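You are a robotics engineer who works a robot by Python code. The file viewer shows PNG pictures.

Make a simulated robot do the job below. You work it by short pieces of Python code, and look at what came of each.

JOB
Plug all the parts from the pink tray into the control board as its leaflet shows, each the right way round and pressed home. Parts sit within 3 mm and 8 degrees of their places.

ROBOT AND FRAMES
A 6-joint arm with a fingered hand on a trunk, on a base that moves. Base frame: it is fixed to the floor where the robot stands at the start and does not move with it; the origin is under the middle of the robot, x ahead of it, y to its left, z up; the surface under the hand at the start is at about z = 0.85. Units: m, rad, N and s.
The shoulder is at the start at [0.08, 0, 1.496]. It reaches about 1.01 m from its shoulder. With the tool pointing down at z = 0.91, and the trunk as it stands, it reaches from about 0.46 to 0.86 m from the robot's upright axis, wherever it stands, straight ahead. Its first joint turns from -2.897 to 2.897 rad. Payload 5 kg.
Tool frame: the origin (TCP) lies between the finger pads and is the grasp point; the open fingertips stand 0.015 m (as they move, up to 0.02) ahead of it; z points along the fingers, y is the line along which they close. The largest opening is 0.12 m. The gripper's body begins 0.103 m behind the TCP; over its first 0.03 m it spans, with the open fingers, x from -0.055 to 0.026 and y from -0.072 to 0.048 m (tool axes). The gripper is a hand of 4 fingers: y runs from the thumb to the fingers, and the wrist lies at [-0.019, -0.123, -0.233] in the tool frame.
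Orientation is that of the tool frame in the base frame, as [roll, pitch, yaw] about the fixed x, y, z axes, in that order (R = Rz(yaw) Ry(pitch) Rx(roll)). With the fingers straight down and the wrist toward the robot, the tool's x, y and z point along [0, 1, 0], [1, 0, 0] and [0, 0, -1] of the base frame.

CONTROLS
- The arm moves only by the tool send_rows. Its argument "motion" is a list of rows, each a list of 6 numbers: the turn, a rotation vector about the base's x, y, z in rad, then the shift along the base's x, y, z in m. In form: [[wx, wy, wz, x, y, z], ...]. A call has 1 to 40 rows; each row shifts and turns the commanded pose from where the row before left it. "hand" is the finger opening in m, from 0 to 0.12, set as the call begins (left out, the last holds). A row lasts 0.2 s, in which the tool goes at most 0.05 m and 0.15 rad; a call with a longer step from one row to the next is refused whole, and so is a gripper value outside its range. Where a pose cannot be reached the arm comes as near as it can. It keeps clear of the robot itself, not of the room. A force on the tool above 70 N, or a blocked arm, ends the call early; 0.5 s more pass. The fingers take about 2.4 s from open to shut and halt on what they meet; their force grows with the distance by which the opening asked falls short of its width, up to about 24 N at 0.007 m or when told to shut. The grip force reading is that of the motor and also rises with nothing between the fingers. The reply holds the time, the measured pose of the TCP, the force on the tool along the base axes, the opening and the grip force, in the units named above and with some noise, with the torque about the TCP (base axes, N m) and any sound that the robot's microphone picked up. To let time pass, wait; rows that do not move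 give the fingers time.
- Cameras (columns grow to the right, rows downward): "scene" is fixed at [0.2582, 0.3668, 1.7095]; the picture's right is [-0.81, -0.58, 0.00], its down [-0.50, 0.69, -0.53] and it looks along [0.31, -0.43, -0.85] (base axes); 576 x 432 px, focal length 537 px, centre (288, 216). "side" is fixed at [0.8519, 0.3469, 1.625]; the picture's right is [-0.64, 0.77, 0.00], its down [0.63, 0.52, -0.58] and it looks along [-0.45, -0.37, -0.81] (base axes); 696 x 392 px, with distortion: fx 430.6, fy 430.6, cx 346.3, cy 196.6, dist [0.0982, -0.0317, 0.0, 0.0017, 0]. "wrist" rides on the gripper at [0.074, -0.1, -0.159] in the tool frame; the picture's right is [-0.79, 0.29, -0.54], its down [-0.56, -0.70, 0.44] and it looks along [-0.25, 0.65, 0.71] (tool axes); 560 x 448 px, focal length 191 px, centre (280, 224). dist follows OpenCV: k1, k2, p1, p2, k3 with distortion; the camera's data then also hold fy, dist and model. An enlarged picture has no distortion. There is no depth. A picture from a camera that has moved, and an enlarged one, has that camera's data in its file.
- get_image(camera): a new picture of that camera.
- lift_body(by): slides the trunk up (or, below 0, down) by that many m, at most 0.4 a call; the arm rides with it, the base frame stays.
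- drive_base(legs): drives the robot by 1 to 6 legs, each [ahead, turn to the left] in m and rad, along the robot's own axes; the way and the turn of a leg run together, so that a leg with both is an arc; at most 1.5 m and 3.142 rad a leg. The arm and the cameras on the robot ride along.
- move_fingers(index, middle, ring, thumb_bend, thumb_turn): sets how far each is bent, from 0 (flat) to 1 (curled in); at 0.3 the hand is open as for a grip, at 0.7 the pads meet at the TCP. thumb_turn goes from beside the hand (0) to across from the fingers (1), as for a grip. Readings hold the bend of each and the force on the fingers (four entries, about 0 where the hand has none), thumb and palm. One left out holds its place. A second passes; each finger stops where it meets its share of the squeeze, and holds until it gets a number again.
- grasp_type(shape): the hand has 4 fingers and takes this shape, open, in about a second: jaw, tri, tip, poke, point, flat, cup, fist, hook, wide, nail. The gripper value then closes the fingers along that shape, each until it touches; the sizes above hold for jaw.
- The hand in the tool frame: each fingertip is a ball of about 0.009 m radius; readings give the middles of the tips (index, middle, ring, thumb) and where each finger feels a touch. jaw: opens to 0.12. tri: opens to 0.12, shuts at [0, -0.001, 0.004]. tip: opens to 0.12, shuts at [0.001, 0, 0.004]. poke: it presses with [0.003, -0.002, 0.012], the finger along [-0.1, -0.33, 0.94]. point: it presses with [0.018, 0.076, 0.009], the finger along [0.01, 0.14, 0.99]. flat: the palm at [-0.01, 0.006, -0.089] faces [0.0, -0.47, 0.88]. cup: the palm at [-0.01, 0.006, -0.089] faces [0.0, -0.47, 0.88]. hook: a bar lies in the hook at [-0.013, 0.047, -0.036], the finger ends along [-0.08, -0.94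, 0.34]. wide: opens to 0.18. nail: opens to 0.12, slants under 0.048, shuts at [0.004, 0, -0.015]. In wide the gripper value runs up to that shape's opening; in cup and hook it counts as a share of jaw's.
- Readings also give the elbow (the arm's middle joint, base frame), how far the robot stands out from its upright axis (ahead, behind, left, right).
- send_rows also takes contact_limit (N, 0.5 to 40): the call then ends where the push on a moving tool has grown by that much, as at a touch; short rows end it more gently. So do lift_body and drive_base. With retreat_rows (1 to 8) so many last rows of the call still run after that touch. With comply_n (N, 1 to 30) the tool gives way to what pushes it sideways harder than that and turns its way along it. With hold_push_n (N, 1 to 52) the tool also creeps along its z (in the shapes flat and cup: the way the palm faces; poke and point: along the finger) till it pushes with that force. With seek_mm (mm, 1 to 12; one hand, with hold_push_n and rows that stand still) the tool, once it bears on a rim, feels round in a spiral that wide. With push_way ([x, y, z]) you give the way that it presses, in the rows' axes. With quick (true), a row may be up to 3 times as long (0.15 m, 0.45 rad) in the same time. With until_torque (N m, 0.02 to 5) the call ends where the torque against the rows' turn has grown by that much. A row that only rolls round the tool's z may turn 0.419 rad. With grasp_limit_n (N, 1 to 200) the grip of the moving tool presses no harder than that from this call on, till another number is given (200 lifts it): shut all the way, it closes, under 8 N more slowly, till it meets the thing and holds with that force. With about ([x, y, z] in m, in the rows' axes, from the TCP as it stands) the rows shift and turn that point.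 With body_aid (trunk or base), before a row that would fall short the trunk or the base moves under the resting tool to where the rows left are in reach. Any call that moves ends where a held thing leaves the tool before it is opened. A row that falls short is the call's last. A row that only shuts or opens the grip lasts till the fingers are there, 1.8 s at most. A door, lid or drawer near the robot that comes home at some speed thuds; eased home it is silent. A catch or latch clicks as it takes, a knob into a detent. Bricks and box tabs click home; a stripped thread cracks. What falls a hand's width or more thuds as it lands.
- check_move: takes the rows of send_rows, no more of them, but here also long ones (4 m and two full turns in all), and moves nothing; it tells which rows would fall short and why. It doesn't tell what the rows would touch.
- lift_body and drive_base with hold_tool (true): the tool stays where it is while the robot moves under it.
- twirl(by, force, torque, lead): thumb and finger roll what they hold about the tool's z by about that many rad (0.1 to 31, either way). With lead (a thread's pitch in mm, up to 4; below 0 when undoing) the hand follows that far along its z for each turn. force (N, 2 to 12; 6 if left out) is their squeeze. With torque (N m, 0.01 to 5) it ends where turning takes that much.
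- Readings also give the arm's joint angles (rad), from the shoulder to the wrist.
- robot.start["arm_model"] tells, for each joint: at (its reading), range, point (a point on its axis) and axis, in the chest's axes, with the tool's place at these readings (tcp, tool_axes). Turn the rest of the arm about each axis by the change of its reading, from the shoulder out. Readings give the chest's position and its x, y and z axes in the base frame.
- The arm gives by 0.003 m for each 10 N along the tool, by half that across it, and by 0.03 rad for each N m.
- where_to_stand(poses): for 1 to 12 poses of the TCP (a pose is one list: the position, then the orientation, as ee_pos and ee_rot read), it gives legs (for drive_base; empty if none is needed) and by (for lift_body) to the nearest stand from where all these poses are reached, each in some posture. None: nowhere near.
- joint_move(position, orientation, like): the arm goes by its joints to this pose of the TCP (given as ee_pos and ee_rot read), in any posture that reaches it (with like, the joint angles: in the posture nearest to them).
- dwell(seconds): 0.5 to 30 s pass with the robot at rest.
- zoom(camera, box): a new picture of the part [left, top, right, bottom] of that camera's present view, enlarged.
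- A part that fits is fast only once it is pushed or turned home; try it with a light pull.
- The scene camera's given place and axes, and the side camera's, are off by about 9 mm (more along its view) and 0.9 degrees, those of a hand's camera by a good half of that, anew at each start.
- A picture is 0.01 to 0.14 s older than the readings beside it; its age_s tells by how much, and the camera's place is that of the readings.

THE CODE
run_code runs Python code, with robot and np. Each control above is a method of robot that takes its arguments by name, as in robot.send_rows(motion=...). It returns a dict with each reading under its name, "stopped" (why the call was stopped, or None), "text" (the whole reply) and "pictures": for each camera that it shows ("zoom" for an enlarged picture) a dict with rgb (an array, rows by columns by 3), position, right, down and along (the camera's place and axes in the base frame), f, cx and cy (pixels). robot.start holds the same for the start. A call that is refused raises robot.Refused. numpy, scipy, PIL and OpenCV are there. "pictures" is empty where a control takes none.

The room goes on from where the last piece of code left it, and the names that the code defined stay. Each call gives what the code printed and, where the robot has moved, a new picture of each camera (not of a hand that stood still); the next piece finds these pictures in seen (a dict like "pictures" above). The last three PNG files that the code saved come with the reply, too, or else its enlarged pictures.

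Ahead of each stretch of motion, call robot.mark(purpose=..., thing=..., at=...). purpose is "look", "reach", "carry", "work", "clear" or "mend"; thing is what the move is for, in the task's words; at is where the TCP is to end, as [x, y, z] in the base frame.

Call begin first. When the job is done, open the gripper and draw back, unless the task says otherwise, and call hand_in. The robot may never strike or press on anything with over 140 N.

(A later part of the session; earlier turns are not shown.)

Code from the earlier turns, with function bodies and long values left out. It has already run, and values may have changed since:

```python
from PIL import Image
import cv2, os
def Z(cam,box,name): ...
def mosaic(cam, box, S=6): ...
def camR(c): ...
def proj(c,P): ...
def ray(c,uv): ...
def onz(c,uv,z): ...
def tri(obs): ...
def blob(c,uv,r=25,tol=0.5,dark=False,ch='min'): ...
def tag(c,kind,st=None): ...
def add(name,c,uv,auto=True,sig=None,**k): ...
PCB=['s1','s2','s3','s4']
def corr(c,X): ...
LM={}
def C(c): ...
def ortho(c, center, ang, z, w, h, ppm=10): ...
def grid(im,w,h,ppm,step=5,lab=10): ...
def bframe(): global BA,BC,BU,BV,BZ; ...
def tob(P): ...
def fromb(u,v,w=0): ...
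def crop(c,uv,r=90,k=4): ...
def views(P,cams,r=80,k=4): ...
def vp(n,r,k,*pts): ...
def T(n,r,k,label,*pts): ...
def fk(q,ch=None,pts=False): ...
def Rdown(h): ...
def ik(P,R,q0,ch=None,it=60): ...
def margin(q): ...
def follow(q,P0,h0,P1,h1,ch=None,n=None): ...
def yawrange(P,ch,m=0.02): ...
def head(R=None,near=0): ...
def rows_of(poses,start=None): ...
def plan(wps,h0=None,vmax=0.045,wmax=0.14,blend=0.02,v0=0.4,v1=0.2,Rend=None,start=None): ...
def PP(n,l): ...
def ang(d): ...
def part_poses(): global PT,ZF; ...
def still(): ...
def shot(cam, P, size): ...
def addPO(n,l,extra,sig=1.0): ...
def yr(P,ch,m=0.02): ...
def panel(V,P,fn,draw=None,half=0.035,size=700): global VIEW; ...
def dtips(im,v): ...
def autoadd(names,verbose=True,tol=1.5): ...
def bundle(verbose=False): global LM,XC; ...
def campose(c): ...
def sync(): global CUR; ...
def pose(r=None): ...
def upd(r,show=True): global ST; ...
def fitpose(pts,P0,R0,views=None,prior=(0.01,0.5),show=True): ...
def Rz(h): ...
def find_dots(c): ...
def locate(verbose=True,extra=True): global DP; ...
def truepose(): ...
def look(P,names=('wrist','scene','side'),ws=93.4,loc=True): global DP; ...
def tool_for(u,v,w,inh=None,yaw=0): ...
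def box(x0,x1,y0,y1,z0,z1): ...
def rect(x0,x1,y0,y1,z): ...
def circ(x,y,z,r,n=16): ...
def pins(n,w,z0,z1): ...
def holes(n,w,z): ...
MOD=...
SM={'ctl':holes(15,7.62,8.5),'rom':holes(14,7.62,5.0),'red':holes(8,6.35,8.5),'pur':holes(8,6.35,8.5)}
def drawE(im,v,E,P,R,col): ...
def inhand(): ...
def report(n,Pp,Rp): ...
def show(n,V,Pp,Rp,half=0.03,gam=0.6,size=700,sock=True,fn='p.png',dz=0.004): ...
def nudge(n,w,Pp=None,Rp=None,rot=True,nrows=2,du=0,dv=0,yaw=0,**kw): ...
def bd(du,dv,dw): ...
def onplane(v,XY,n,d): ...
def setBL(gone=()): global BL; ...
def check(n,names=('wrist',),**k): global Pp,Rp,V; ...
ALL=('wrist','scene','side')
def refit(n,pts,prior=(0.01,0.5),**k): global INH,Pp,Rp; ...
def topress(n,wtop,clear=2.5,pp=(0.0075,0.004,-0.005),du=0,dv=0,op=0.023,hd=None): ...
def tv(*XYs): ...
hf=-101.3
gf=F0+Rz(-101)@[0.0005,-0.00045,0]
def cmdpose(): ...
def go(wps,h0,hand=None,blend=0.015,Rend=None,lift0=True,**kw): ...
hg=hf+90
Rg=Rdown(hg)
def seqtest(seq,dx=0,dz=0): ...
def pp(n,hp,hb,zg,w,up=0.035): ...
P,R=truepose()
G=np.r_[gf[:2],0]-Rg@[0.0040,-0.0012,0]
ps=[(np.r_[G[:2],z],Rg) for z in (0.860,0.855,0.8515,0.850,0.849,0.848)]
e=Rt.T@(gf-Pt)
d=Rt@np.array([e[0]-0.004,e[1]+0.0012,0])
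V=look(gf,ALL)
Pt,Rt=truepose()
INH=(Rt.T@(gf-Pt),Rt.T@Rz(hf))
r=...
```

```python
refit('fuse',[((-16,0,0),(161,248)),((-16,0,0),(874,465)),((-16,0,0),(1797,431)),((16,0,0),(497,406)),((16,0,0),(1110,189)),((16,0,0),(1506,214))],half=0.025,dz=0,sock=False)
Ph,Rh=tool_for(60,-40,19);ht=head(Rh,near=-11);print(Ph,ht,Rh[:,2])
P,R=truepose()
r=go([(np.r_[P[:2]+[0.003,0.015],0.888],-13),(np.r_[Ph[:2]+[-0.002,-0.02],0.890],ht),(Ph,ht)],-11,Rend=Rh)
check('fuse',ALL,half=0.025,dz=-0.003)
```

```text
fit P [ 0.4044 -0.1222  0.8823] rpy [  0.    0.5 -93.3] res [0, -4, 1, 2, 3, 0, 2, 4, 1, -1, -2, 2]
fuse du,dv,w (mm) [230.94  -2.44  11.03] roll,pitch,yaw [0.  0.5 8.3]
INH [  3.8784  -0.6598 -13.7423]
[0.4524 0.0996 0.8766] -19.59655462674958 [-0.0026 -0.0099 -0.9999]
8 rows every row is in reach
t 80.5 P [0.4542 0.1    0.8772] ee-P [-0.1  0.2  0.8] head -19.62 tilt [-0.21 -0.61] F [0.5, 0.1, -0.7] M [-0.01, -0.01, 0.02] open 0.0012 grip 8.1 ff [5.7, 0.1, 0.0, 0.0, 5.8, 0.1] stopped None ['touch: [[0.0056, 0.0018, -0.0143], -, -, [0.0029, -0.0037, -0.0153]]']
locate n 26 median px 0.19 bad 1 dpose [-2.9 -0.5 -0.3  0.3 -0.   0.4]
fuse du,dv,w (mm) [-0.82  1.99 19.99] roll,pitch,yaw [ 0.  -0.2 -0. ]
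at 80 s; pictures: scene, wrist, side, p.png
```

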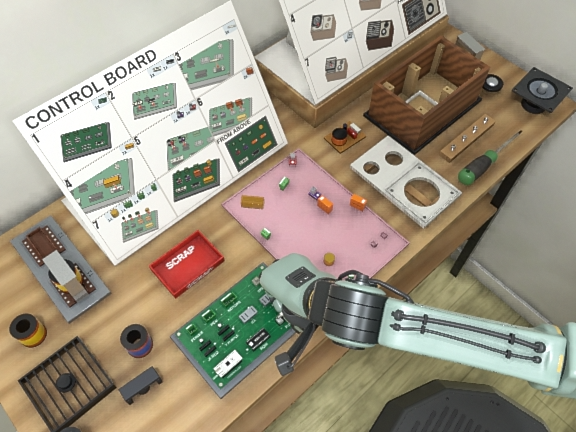

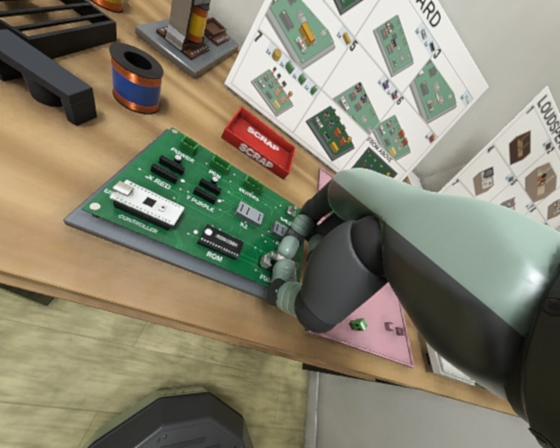

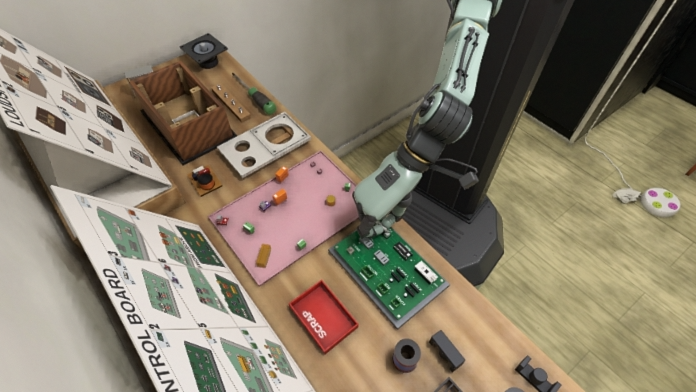

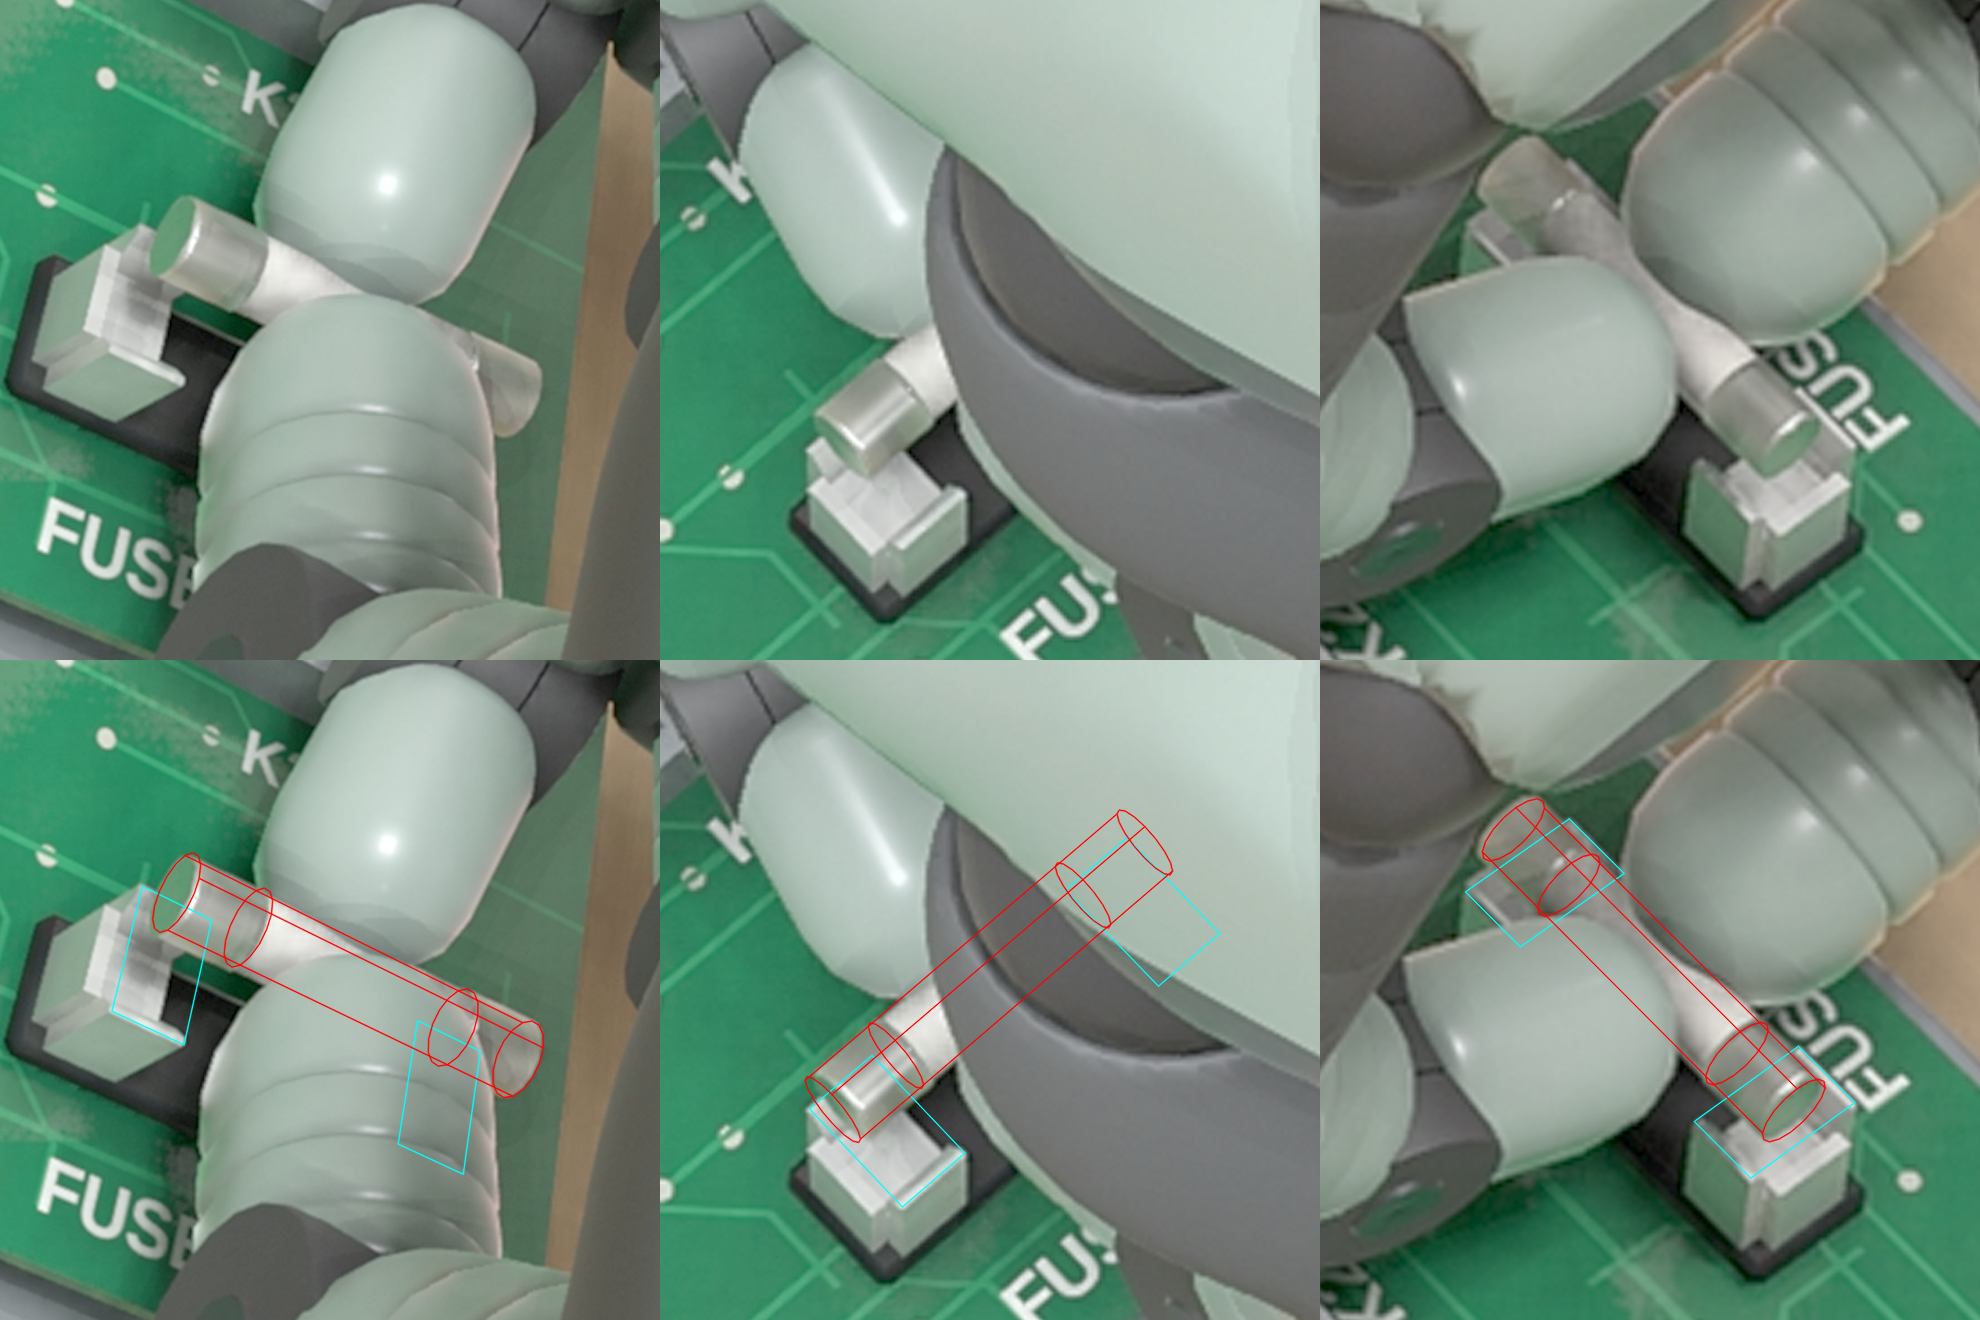

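```python
INH=(INH[0]+INH[1]@np.array([0.00025,0,0]),INH[1])
nudge('fuse',15.8,rot=False);check('fuse',ALL,half=0.025,dz=-0.002)
```

```text
nudge [-2.06 -0.16 -4.19] [0. 0. 0.]
t 81.2 P [0.4516 0.0994 0.8719] ee-P [ 0.3 -0.8  0.7] head -19.67 tilt [-0.17 -0.45] F [0.0, 0.5, 0.6] M [0.01, -0.02, -0.01] open 0.0012 grip 7.9 ff [5.7, 0.1, 0.0, 0.0, 5.9, 0.1] stopped None ['touch: [[0.005, 0.0014, -0.0135], -, -, [0.0034, -0.0038, -0.0143]]']
locate n 23 median px 0.13 bad 1 dpose [-2.9  1.   1.3  0.9  0.2  0.7]
fuse du,dv,w (mm) [ 0.23  0.02 15.03] roll,pitch,yaw [-0.1 -0.1  0. ]
at 81 s; pictures: scene, wrist, side, p.png
```

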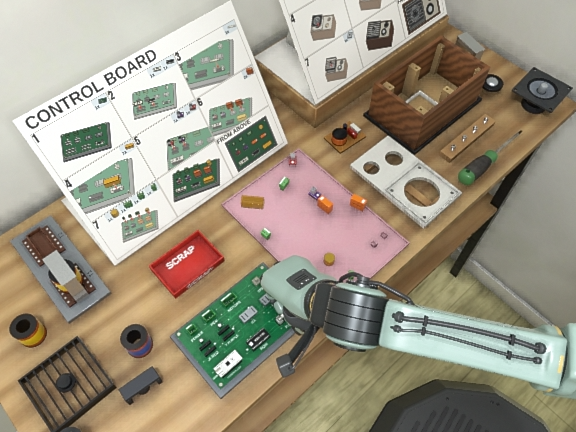

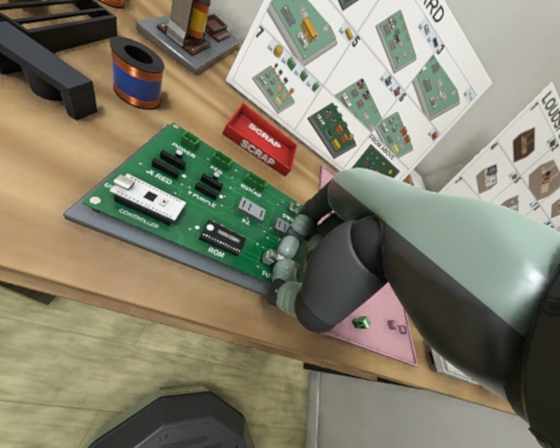

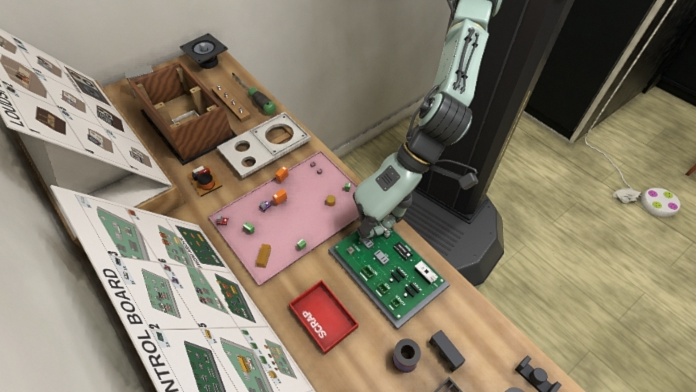

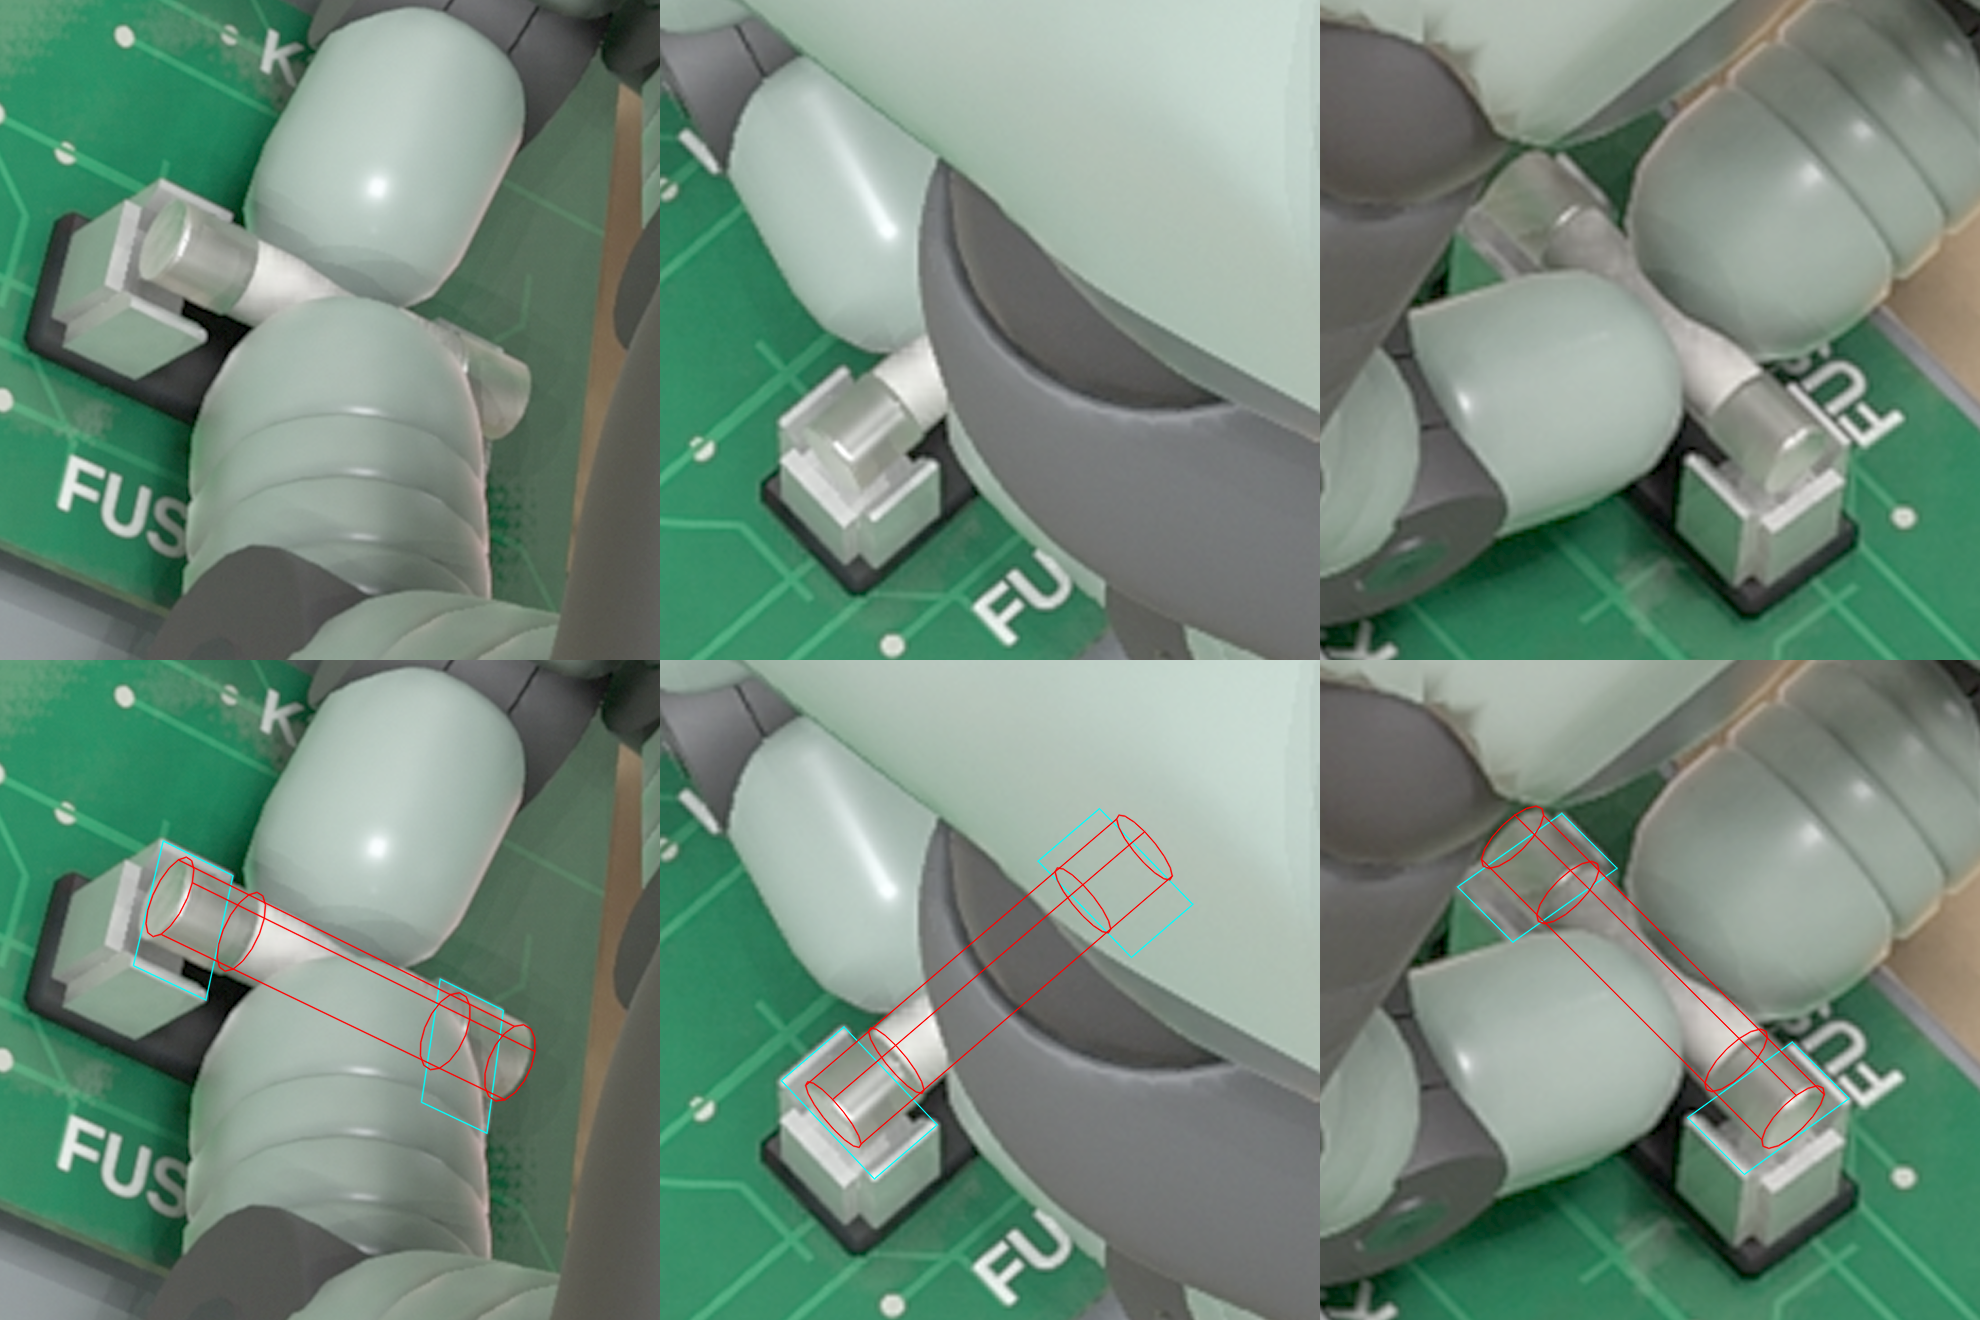

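```python
robot.mark(purpose='work',thing='fuse',at=tool_for(60,-40,11.2)[0].tolist())
r=upd(robot.send_rows(motion=[bd(0,0,-1.2)]*3+[bd(0,0,-1.5)]*4,contact_limit=14,hand=0.0,grasp_limit_n=13));check('fuse',ALL,half=0.025,dz=0)
```

```text
t 82.9 P [0.4506 0.1004 0.8668] ee-P [ 0.6 -1.2  0.9] head -19.68 tilt [ 0.14 -0.29] F [-0.5, -0.6, 8.2] M [0.09, -0.02, 0.0] open 0.0019 grip 12.6 ff [15.0, 0.0, 0.0, 0.0, 16.0, 0.1] stopped None ['touch: [[0.0066, 0.0023, -0.0154], -, -, [0.0036, -0.0041, -0.0151]]', 'heard: snap']
locate n 24 median px 0.16 bad 2 dpose [-2.2  1.5  1.2  1.6 -1.   1. ]
fuse du,dv,w (mm) [ 0.56 -0.22 10.19] roll,pitch,yaw [ 0.2  0.2 -0. ]
at 83 s; pictures: scene, wrist, side, p.png
```

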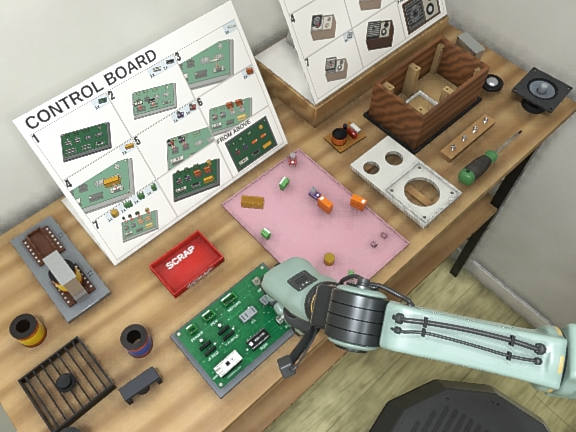

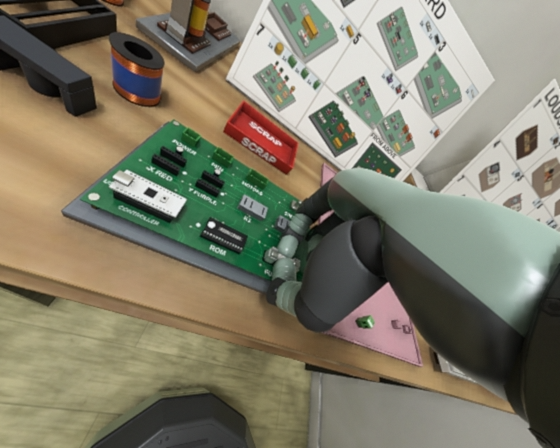

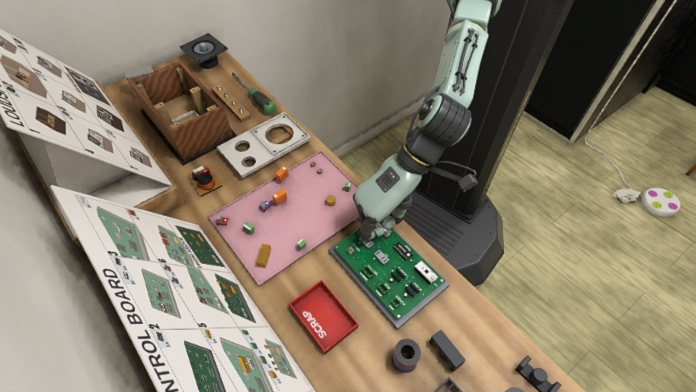

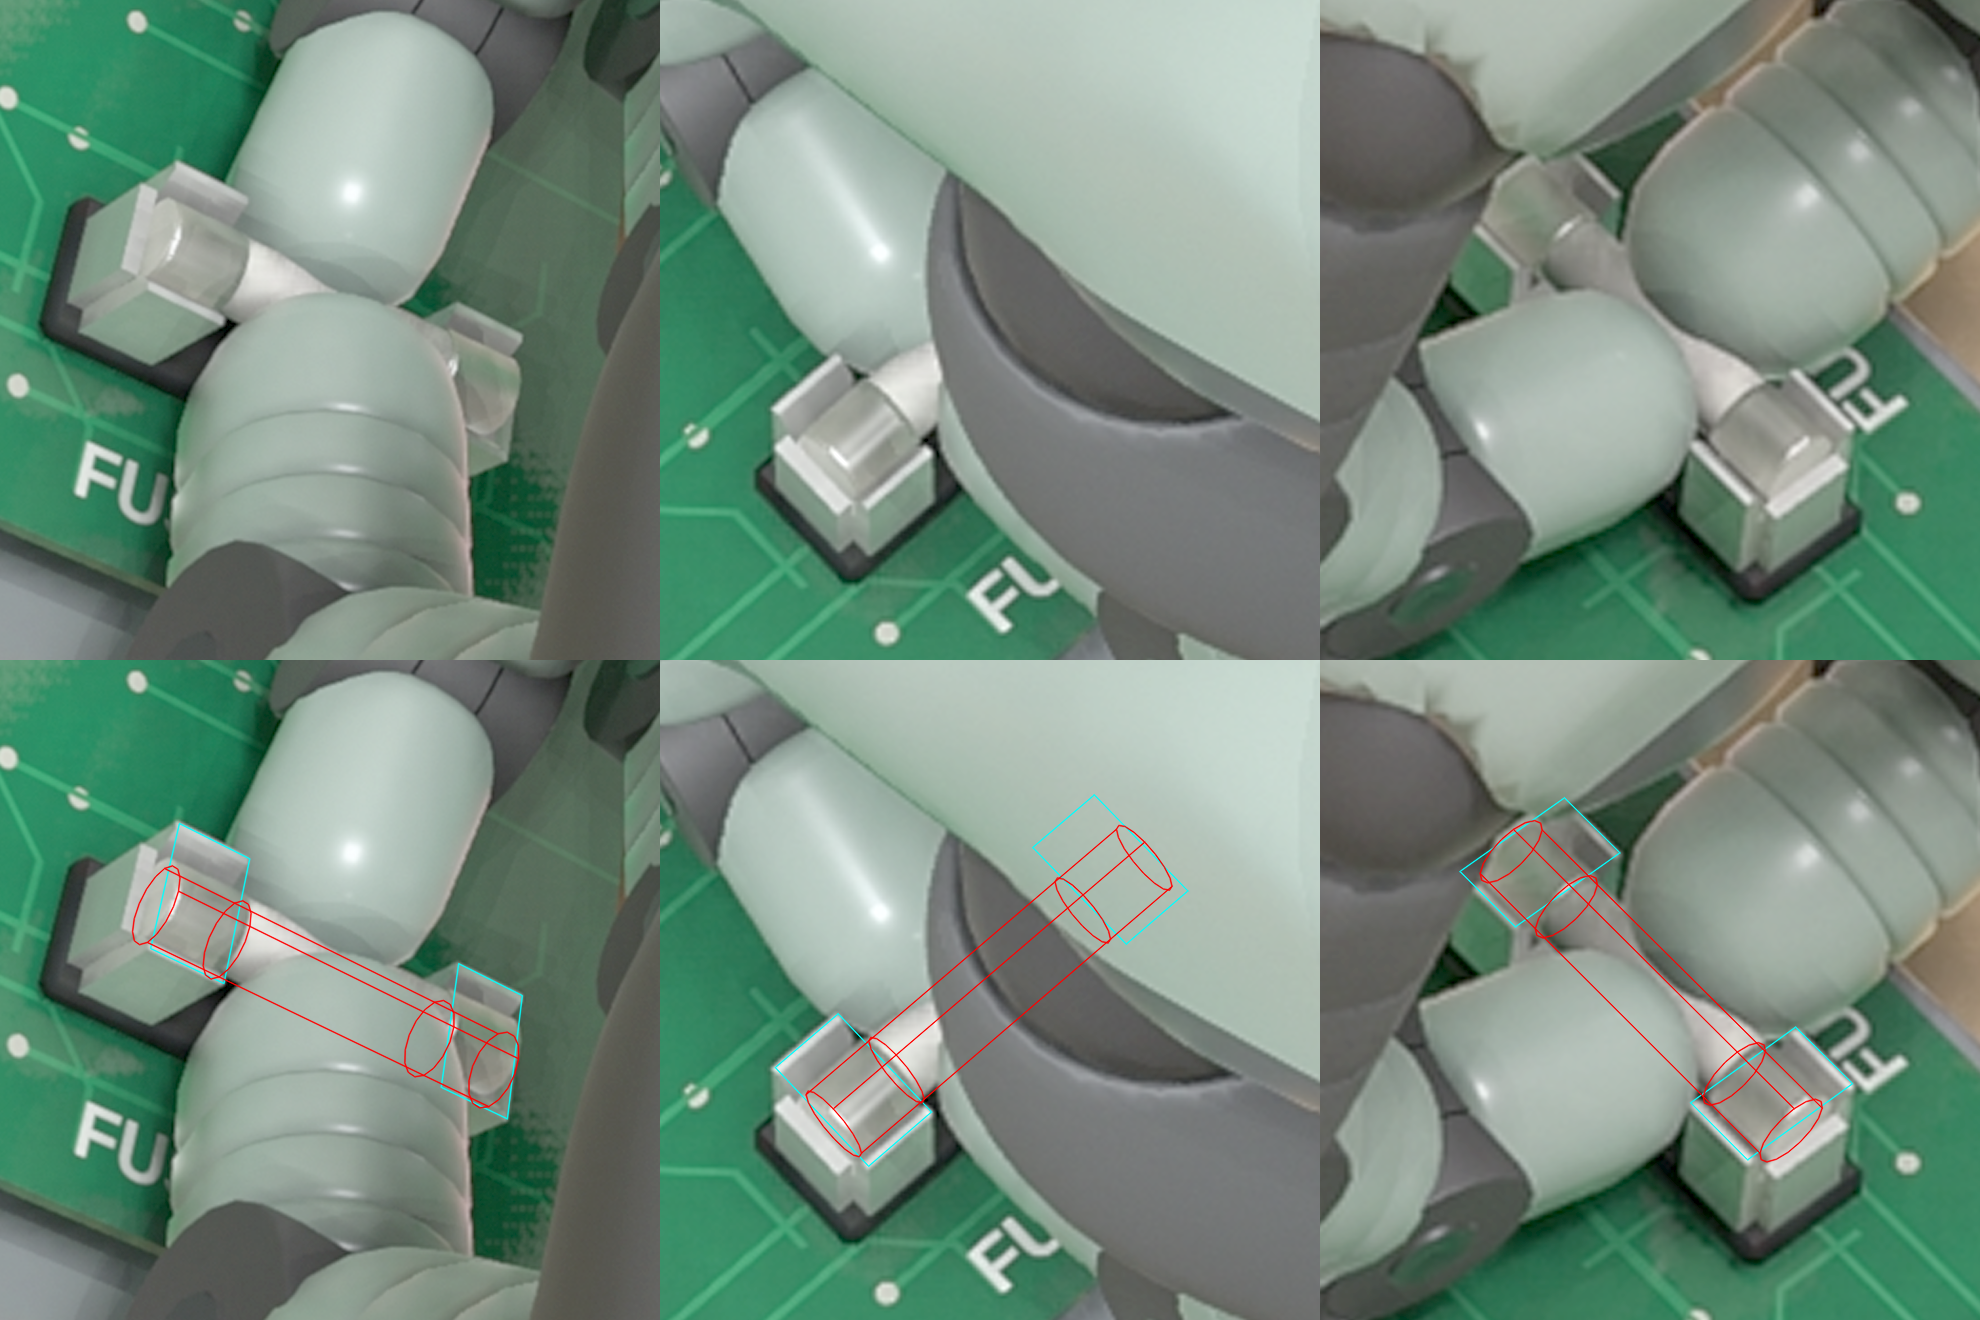

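```python
P,R=truepose()
robot.mark(purpose='clear',thing='fuse',at=[float(P[0]),float(P[1]),0.912])
r=upd(robot.send_rows(motion=[[0,0,0,0,0,0.0028],[0]*6,[0]*6],hand=0.012))
r=go([(np.r_[P[:2],0.885],-20),(np.r_[P[:2]+[0.02,-0.015],0.913],-25)],-20)
g,h=PT['cover'];hg=h+90;Rg=Rdown(hg);G=np.r_[g[:2],0]-Rg@[0.0008,-0.0004,0]
robot.mark(purpose='reach',thing='fuse cover',at=[float(G[0]),float(G[1]),0.871])
r=upd(robot.grasp_type(shape='tip'));locate()
r=go([(np.r_[G[:2]+[-0.012,0.01],0.910],hg+3),(np.r_[G[:2],0.892],hg)],-25,hand=0.028)
MOD['cover']=box(-21.3,21.3,-8.3,8.3,0,17)
SM['cover']=rect(-19.3,19.3,-6.3,6.3,2.5)+rect(10,16.4,-5.3,5.3,13)+rect(-16.4,-10,-5.3,5.3,13)
g0=np.r_[g[:2],ZF];V=look(g,ALL);show('cover',V,g0,Rz(h),size=660,half=0.04,sock=False,dz=0.02)
Pt,Rt=truepose();print(r['fingertips'],Rt.T@(g-Pt)*1000)
```

```text
t 83.9 P [0.4498 0.1004 0.8665] ee-P [ 1.7 -1.   2.1] head -19.64 tilt [ 0.02 -0.43] F [-2.5, 2.2, 2.1] M [-0.02, -0.12, 0.04] open 0.0081 grip 0.0 ff [6.6, 0.0, 0.0, 0.1, 0.1, 0.0] stopped None ['mean force: [-0.64, -0.07, 3.84]', 'touch: [[0.0074, 0.0352, -0.0124], -, -, -]']
4 rows every row is in reach
t 85.1 P [0.4719 0.0845 0.911 ] ee-P [-0.2 -0.1  0.2] head -25.03 tilt [0.02 0.18] F [-0.5, -0.8, -0.6] M [0.0, 0.0, -0.02] open 0.0123 grip 0.1 ff [0.1, 0.0, 0.0, 0.1, 0.1, 0.0] stopped None []
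t 86.0 P [0.472  0.0848 0.9108] ee-P [-0.1 -0.1  0.2] head -24.98 tilt [0.04 0.11] F [-0.6, 0.7, -0.3] M [-0.01, 0.0, -0.01] open 0.1098 grip 0.0 ff [0.0, 0.0, 0.1, 0.1, 0.0, 0.0] stopped None []
locate n 26 median px 0.20 bad 0 dpose [-2.1  2.6  0.2  1.  -0.6  1. ]
8 rows every row is in reach
t 88.1 P [ 0.6415 -0.0484  0.8913] ee-P [-0.9 -0.1  0.4] head -59.62 tilt [-0.    0.15] F [-0.4, 0.0, 0.8] M [0.03, -0.04, 0.01] open 0.0302 grip 3.7 ff [0.0, 0.1, 0.0, 0.0, 0.0, 0.0] stopped None []
locate: too few 2
[[0.0007, 0.0211, 0.005], [-0.0121, -0.0036, -0.0557], [-0.0321, -0.0088, -0.0658], [0.0, -0.0251, 0.0025]] [ 1.5132  0.4949 20.9657]
at 88 s; pictures: scene, wrist, side, p.png
```

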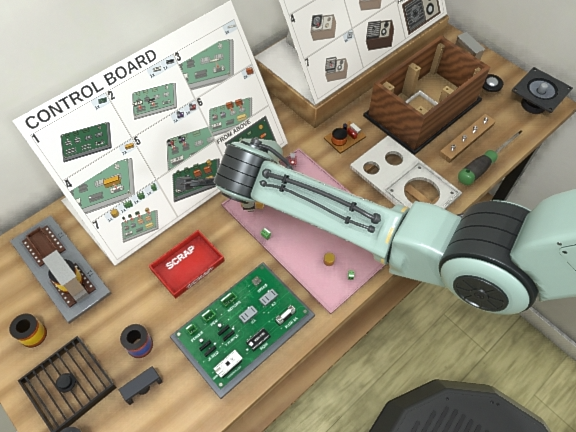

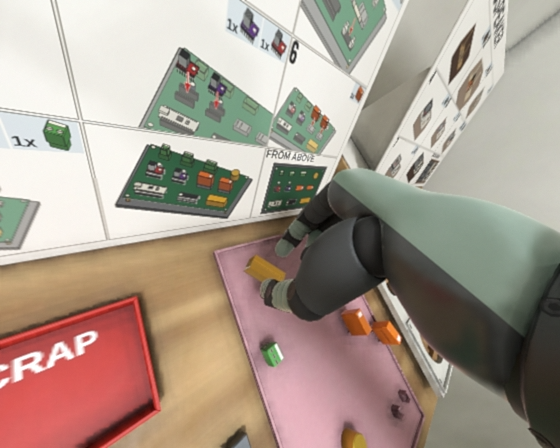

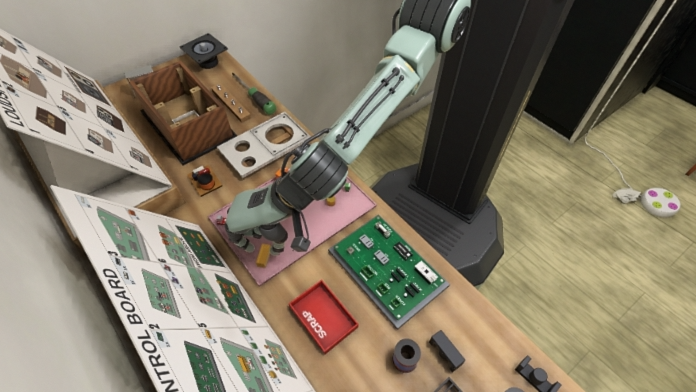

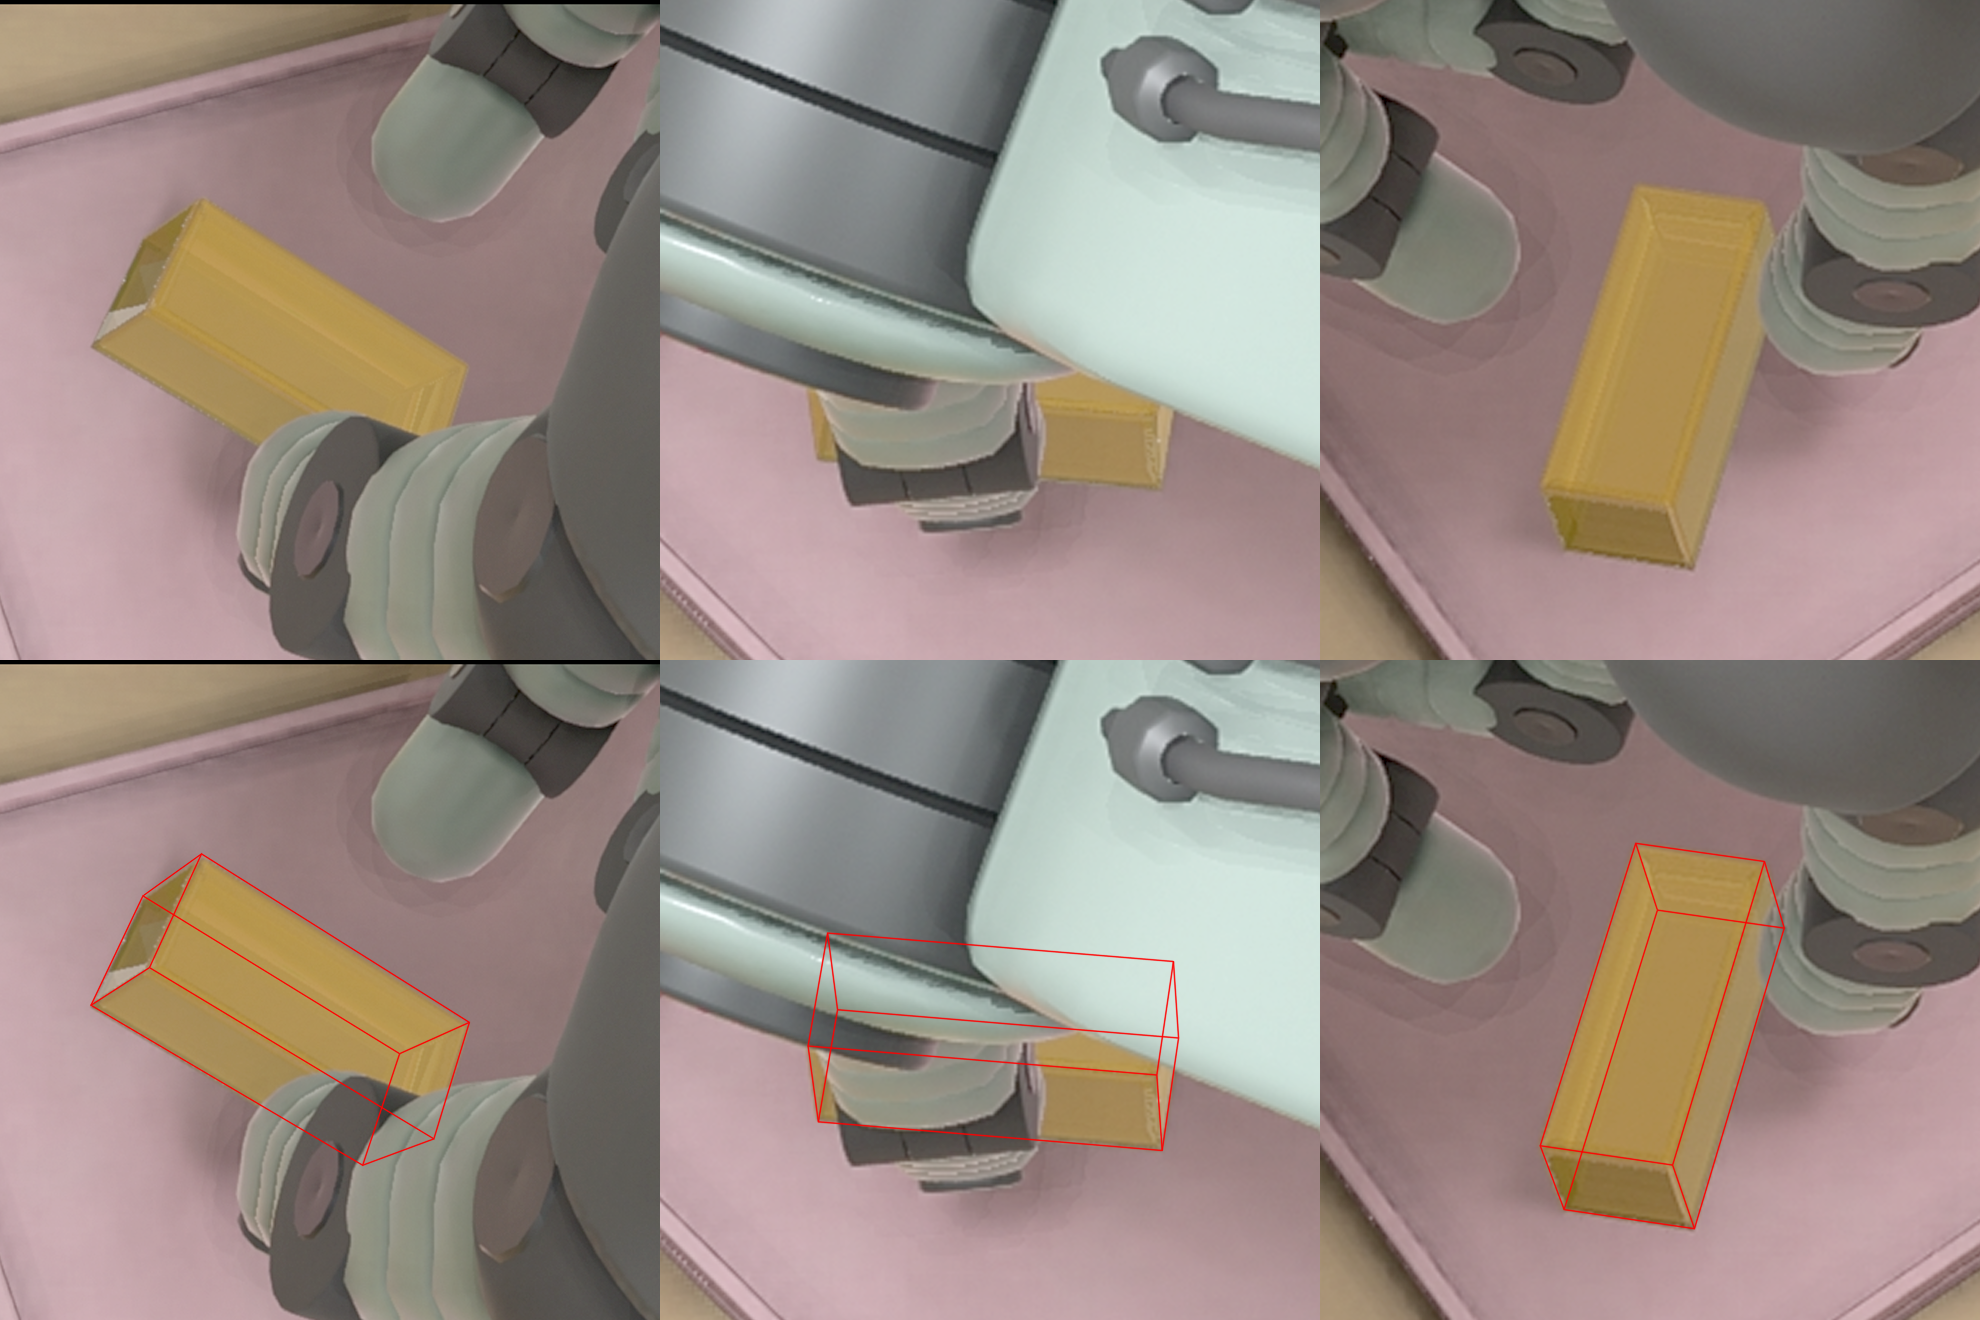

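```python
def boardcheck():
    for n in PCB:
        o=[]
        for cam in ('scene','side'):
            c=shot(cam,LM[n],96 if cam=='scene' else 116);u=proj(C(c),LM[n])
            try:
                v,a=blob(c,u,r=18);o.append((tob(onz(C(c),v,LM[n][2]))-tob(LM[n]))[:2].round(2).tolist())
            except Exception: o.append(None)
        print(n,o)
boardcheck()
X=fromb(60,-40,11.2);VV={n:shot(n,X,96 if n=='scene' else 116) for n in ('scene','side')}
a=panel(VV,X,None,lambda im,v:drawE(im,v,MOD['fuse'],X,Rz(np.degrees(BA)),(255,0,0)),half=0.025,size=660)
def descend(G,z,Rg,**kw):
    Pt,Rt=truepose();dz=z-Pt[2];n=max(3,int(abs(dz)/0.008)+1)
    fr=np.sin(np.linspace(0,1,n+1)[1:]*np.pi/2)**1.3
    ps=[(np.r_[Pt[:2]+(G[:2]-Pt[:2])*min(1,f*2),Pt[2]+dz*f],Rg) for f in fr]
    return upd(robot.send_rows(motion=rows_of(ps,(Pt,Rt)),**kw))
r=descend(G,0.8712,Rg)
r=upd(robot.send_rows(motion=[[0]*6],hand=0.0,grasp_limit_n=10));print(r['fingertips'])
V=look(g,('wrist','side'));show('cover',V,g0,Rz(h),size=660,half=0.035,sock=False,dz=0.012,fn='q.png')
Image.fromarray(np.vstack([a,np.array(Image.open('q.png'))[660:]])).save('p.png');os.remove('q.png')
```

```text
s1 [[0.01, -0.01], [-0.03, -0.05]]
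s2 [[-0.05, 0.02], [-0.03, 0.05]]
s3 [[-0.01, 0.01], [0.01, 0.04]]
s4 [[0.03, 0.04], [-0.04, -0.07]]
t 89.2 P [ 0.6428 -0.0482  0.8705] ee-P [-1.5  0.5  2.2] head -59.48 tilt [0.11 0.25] F [-0.1, -0.4, 0.3] M [0.03, 0.0, 0.02] open 0.0282 grip 0.0 ff [0.0, 0.0, 0.0, 0.0, 0.1, 0.0] stopped None []
t 90.7 P [ 0.6427 -0.0483  0.8702] ee-P [-1.5  0.7  2.1] head -59.48 tilt [0.08 0.25] F [0.1, -0.1, 0.2] M [0.0, -0.01, 0.0] open 0.0137 grip 10.3 ff [9.5, 0.1, 0.0, 0.2, 9.6, 0.1] stopped None ['mean force: [-0.1, -0.12, 0.12]', 'touch: [[0.0023, 0.0068, 0.005], -, -, [0.0008, -0.0094, 0.0029]]']
[[0.0016, 0.0132, 0.0046], [-0.0112, -0.0042, -0.0616], [-0.0326, -0.0074, -0.0707], [-0.0001, -0.0184, 0.0028]]
locate n 3 median px 0.13 bad 0 dpose [-2.1  2.1 -1.2 -0.  -0.1  1.5]
at 91 s; pictures: scene, wrist, side, p.png
```

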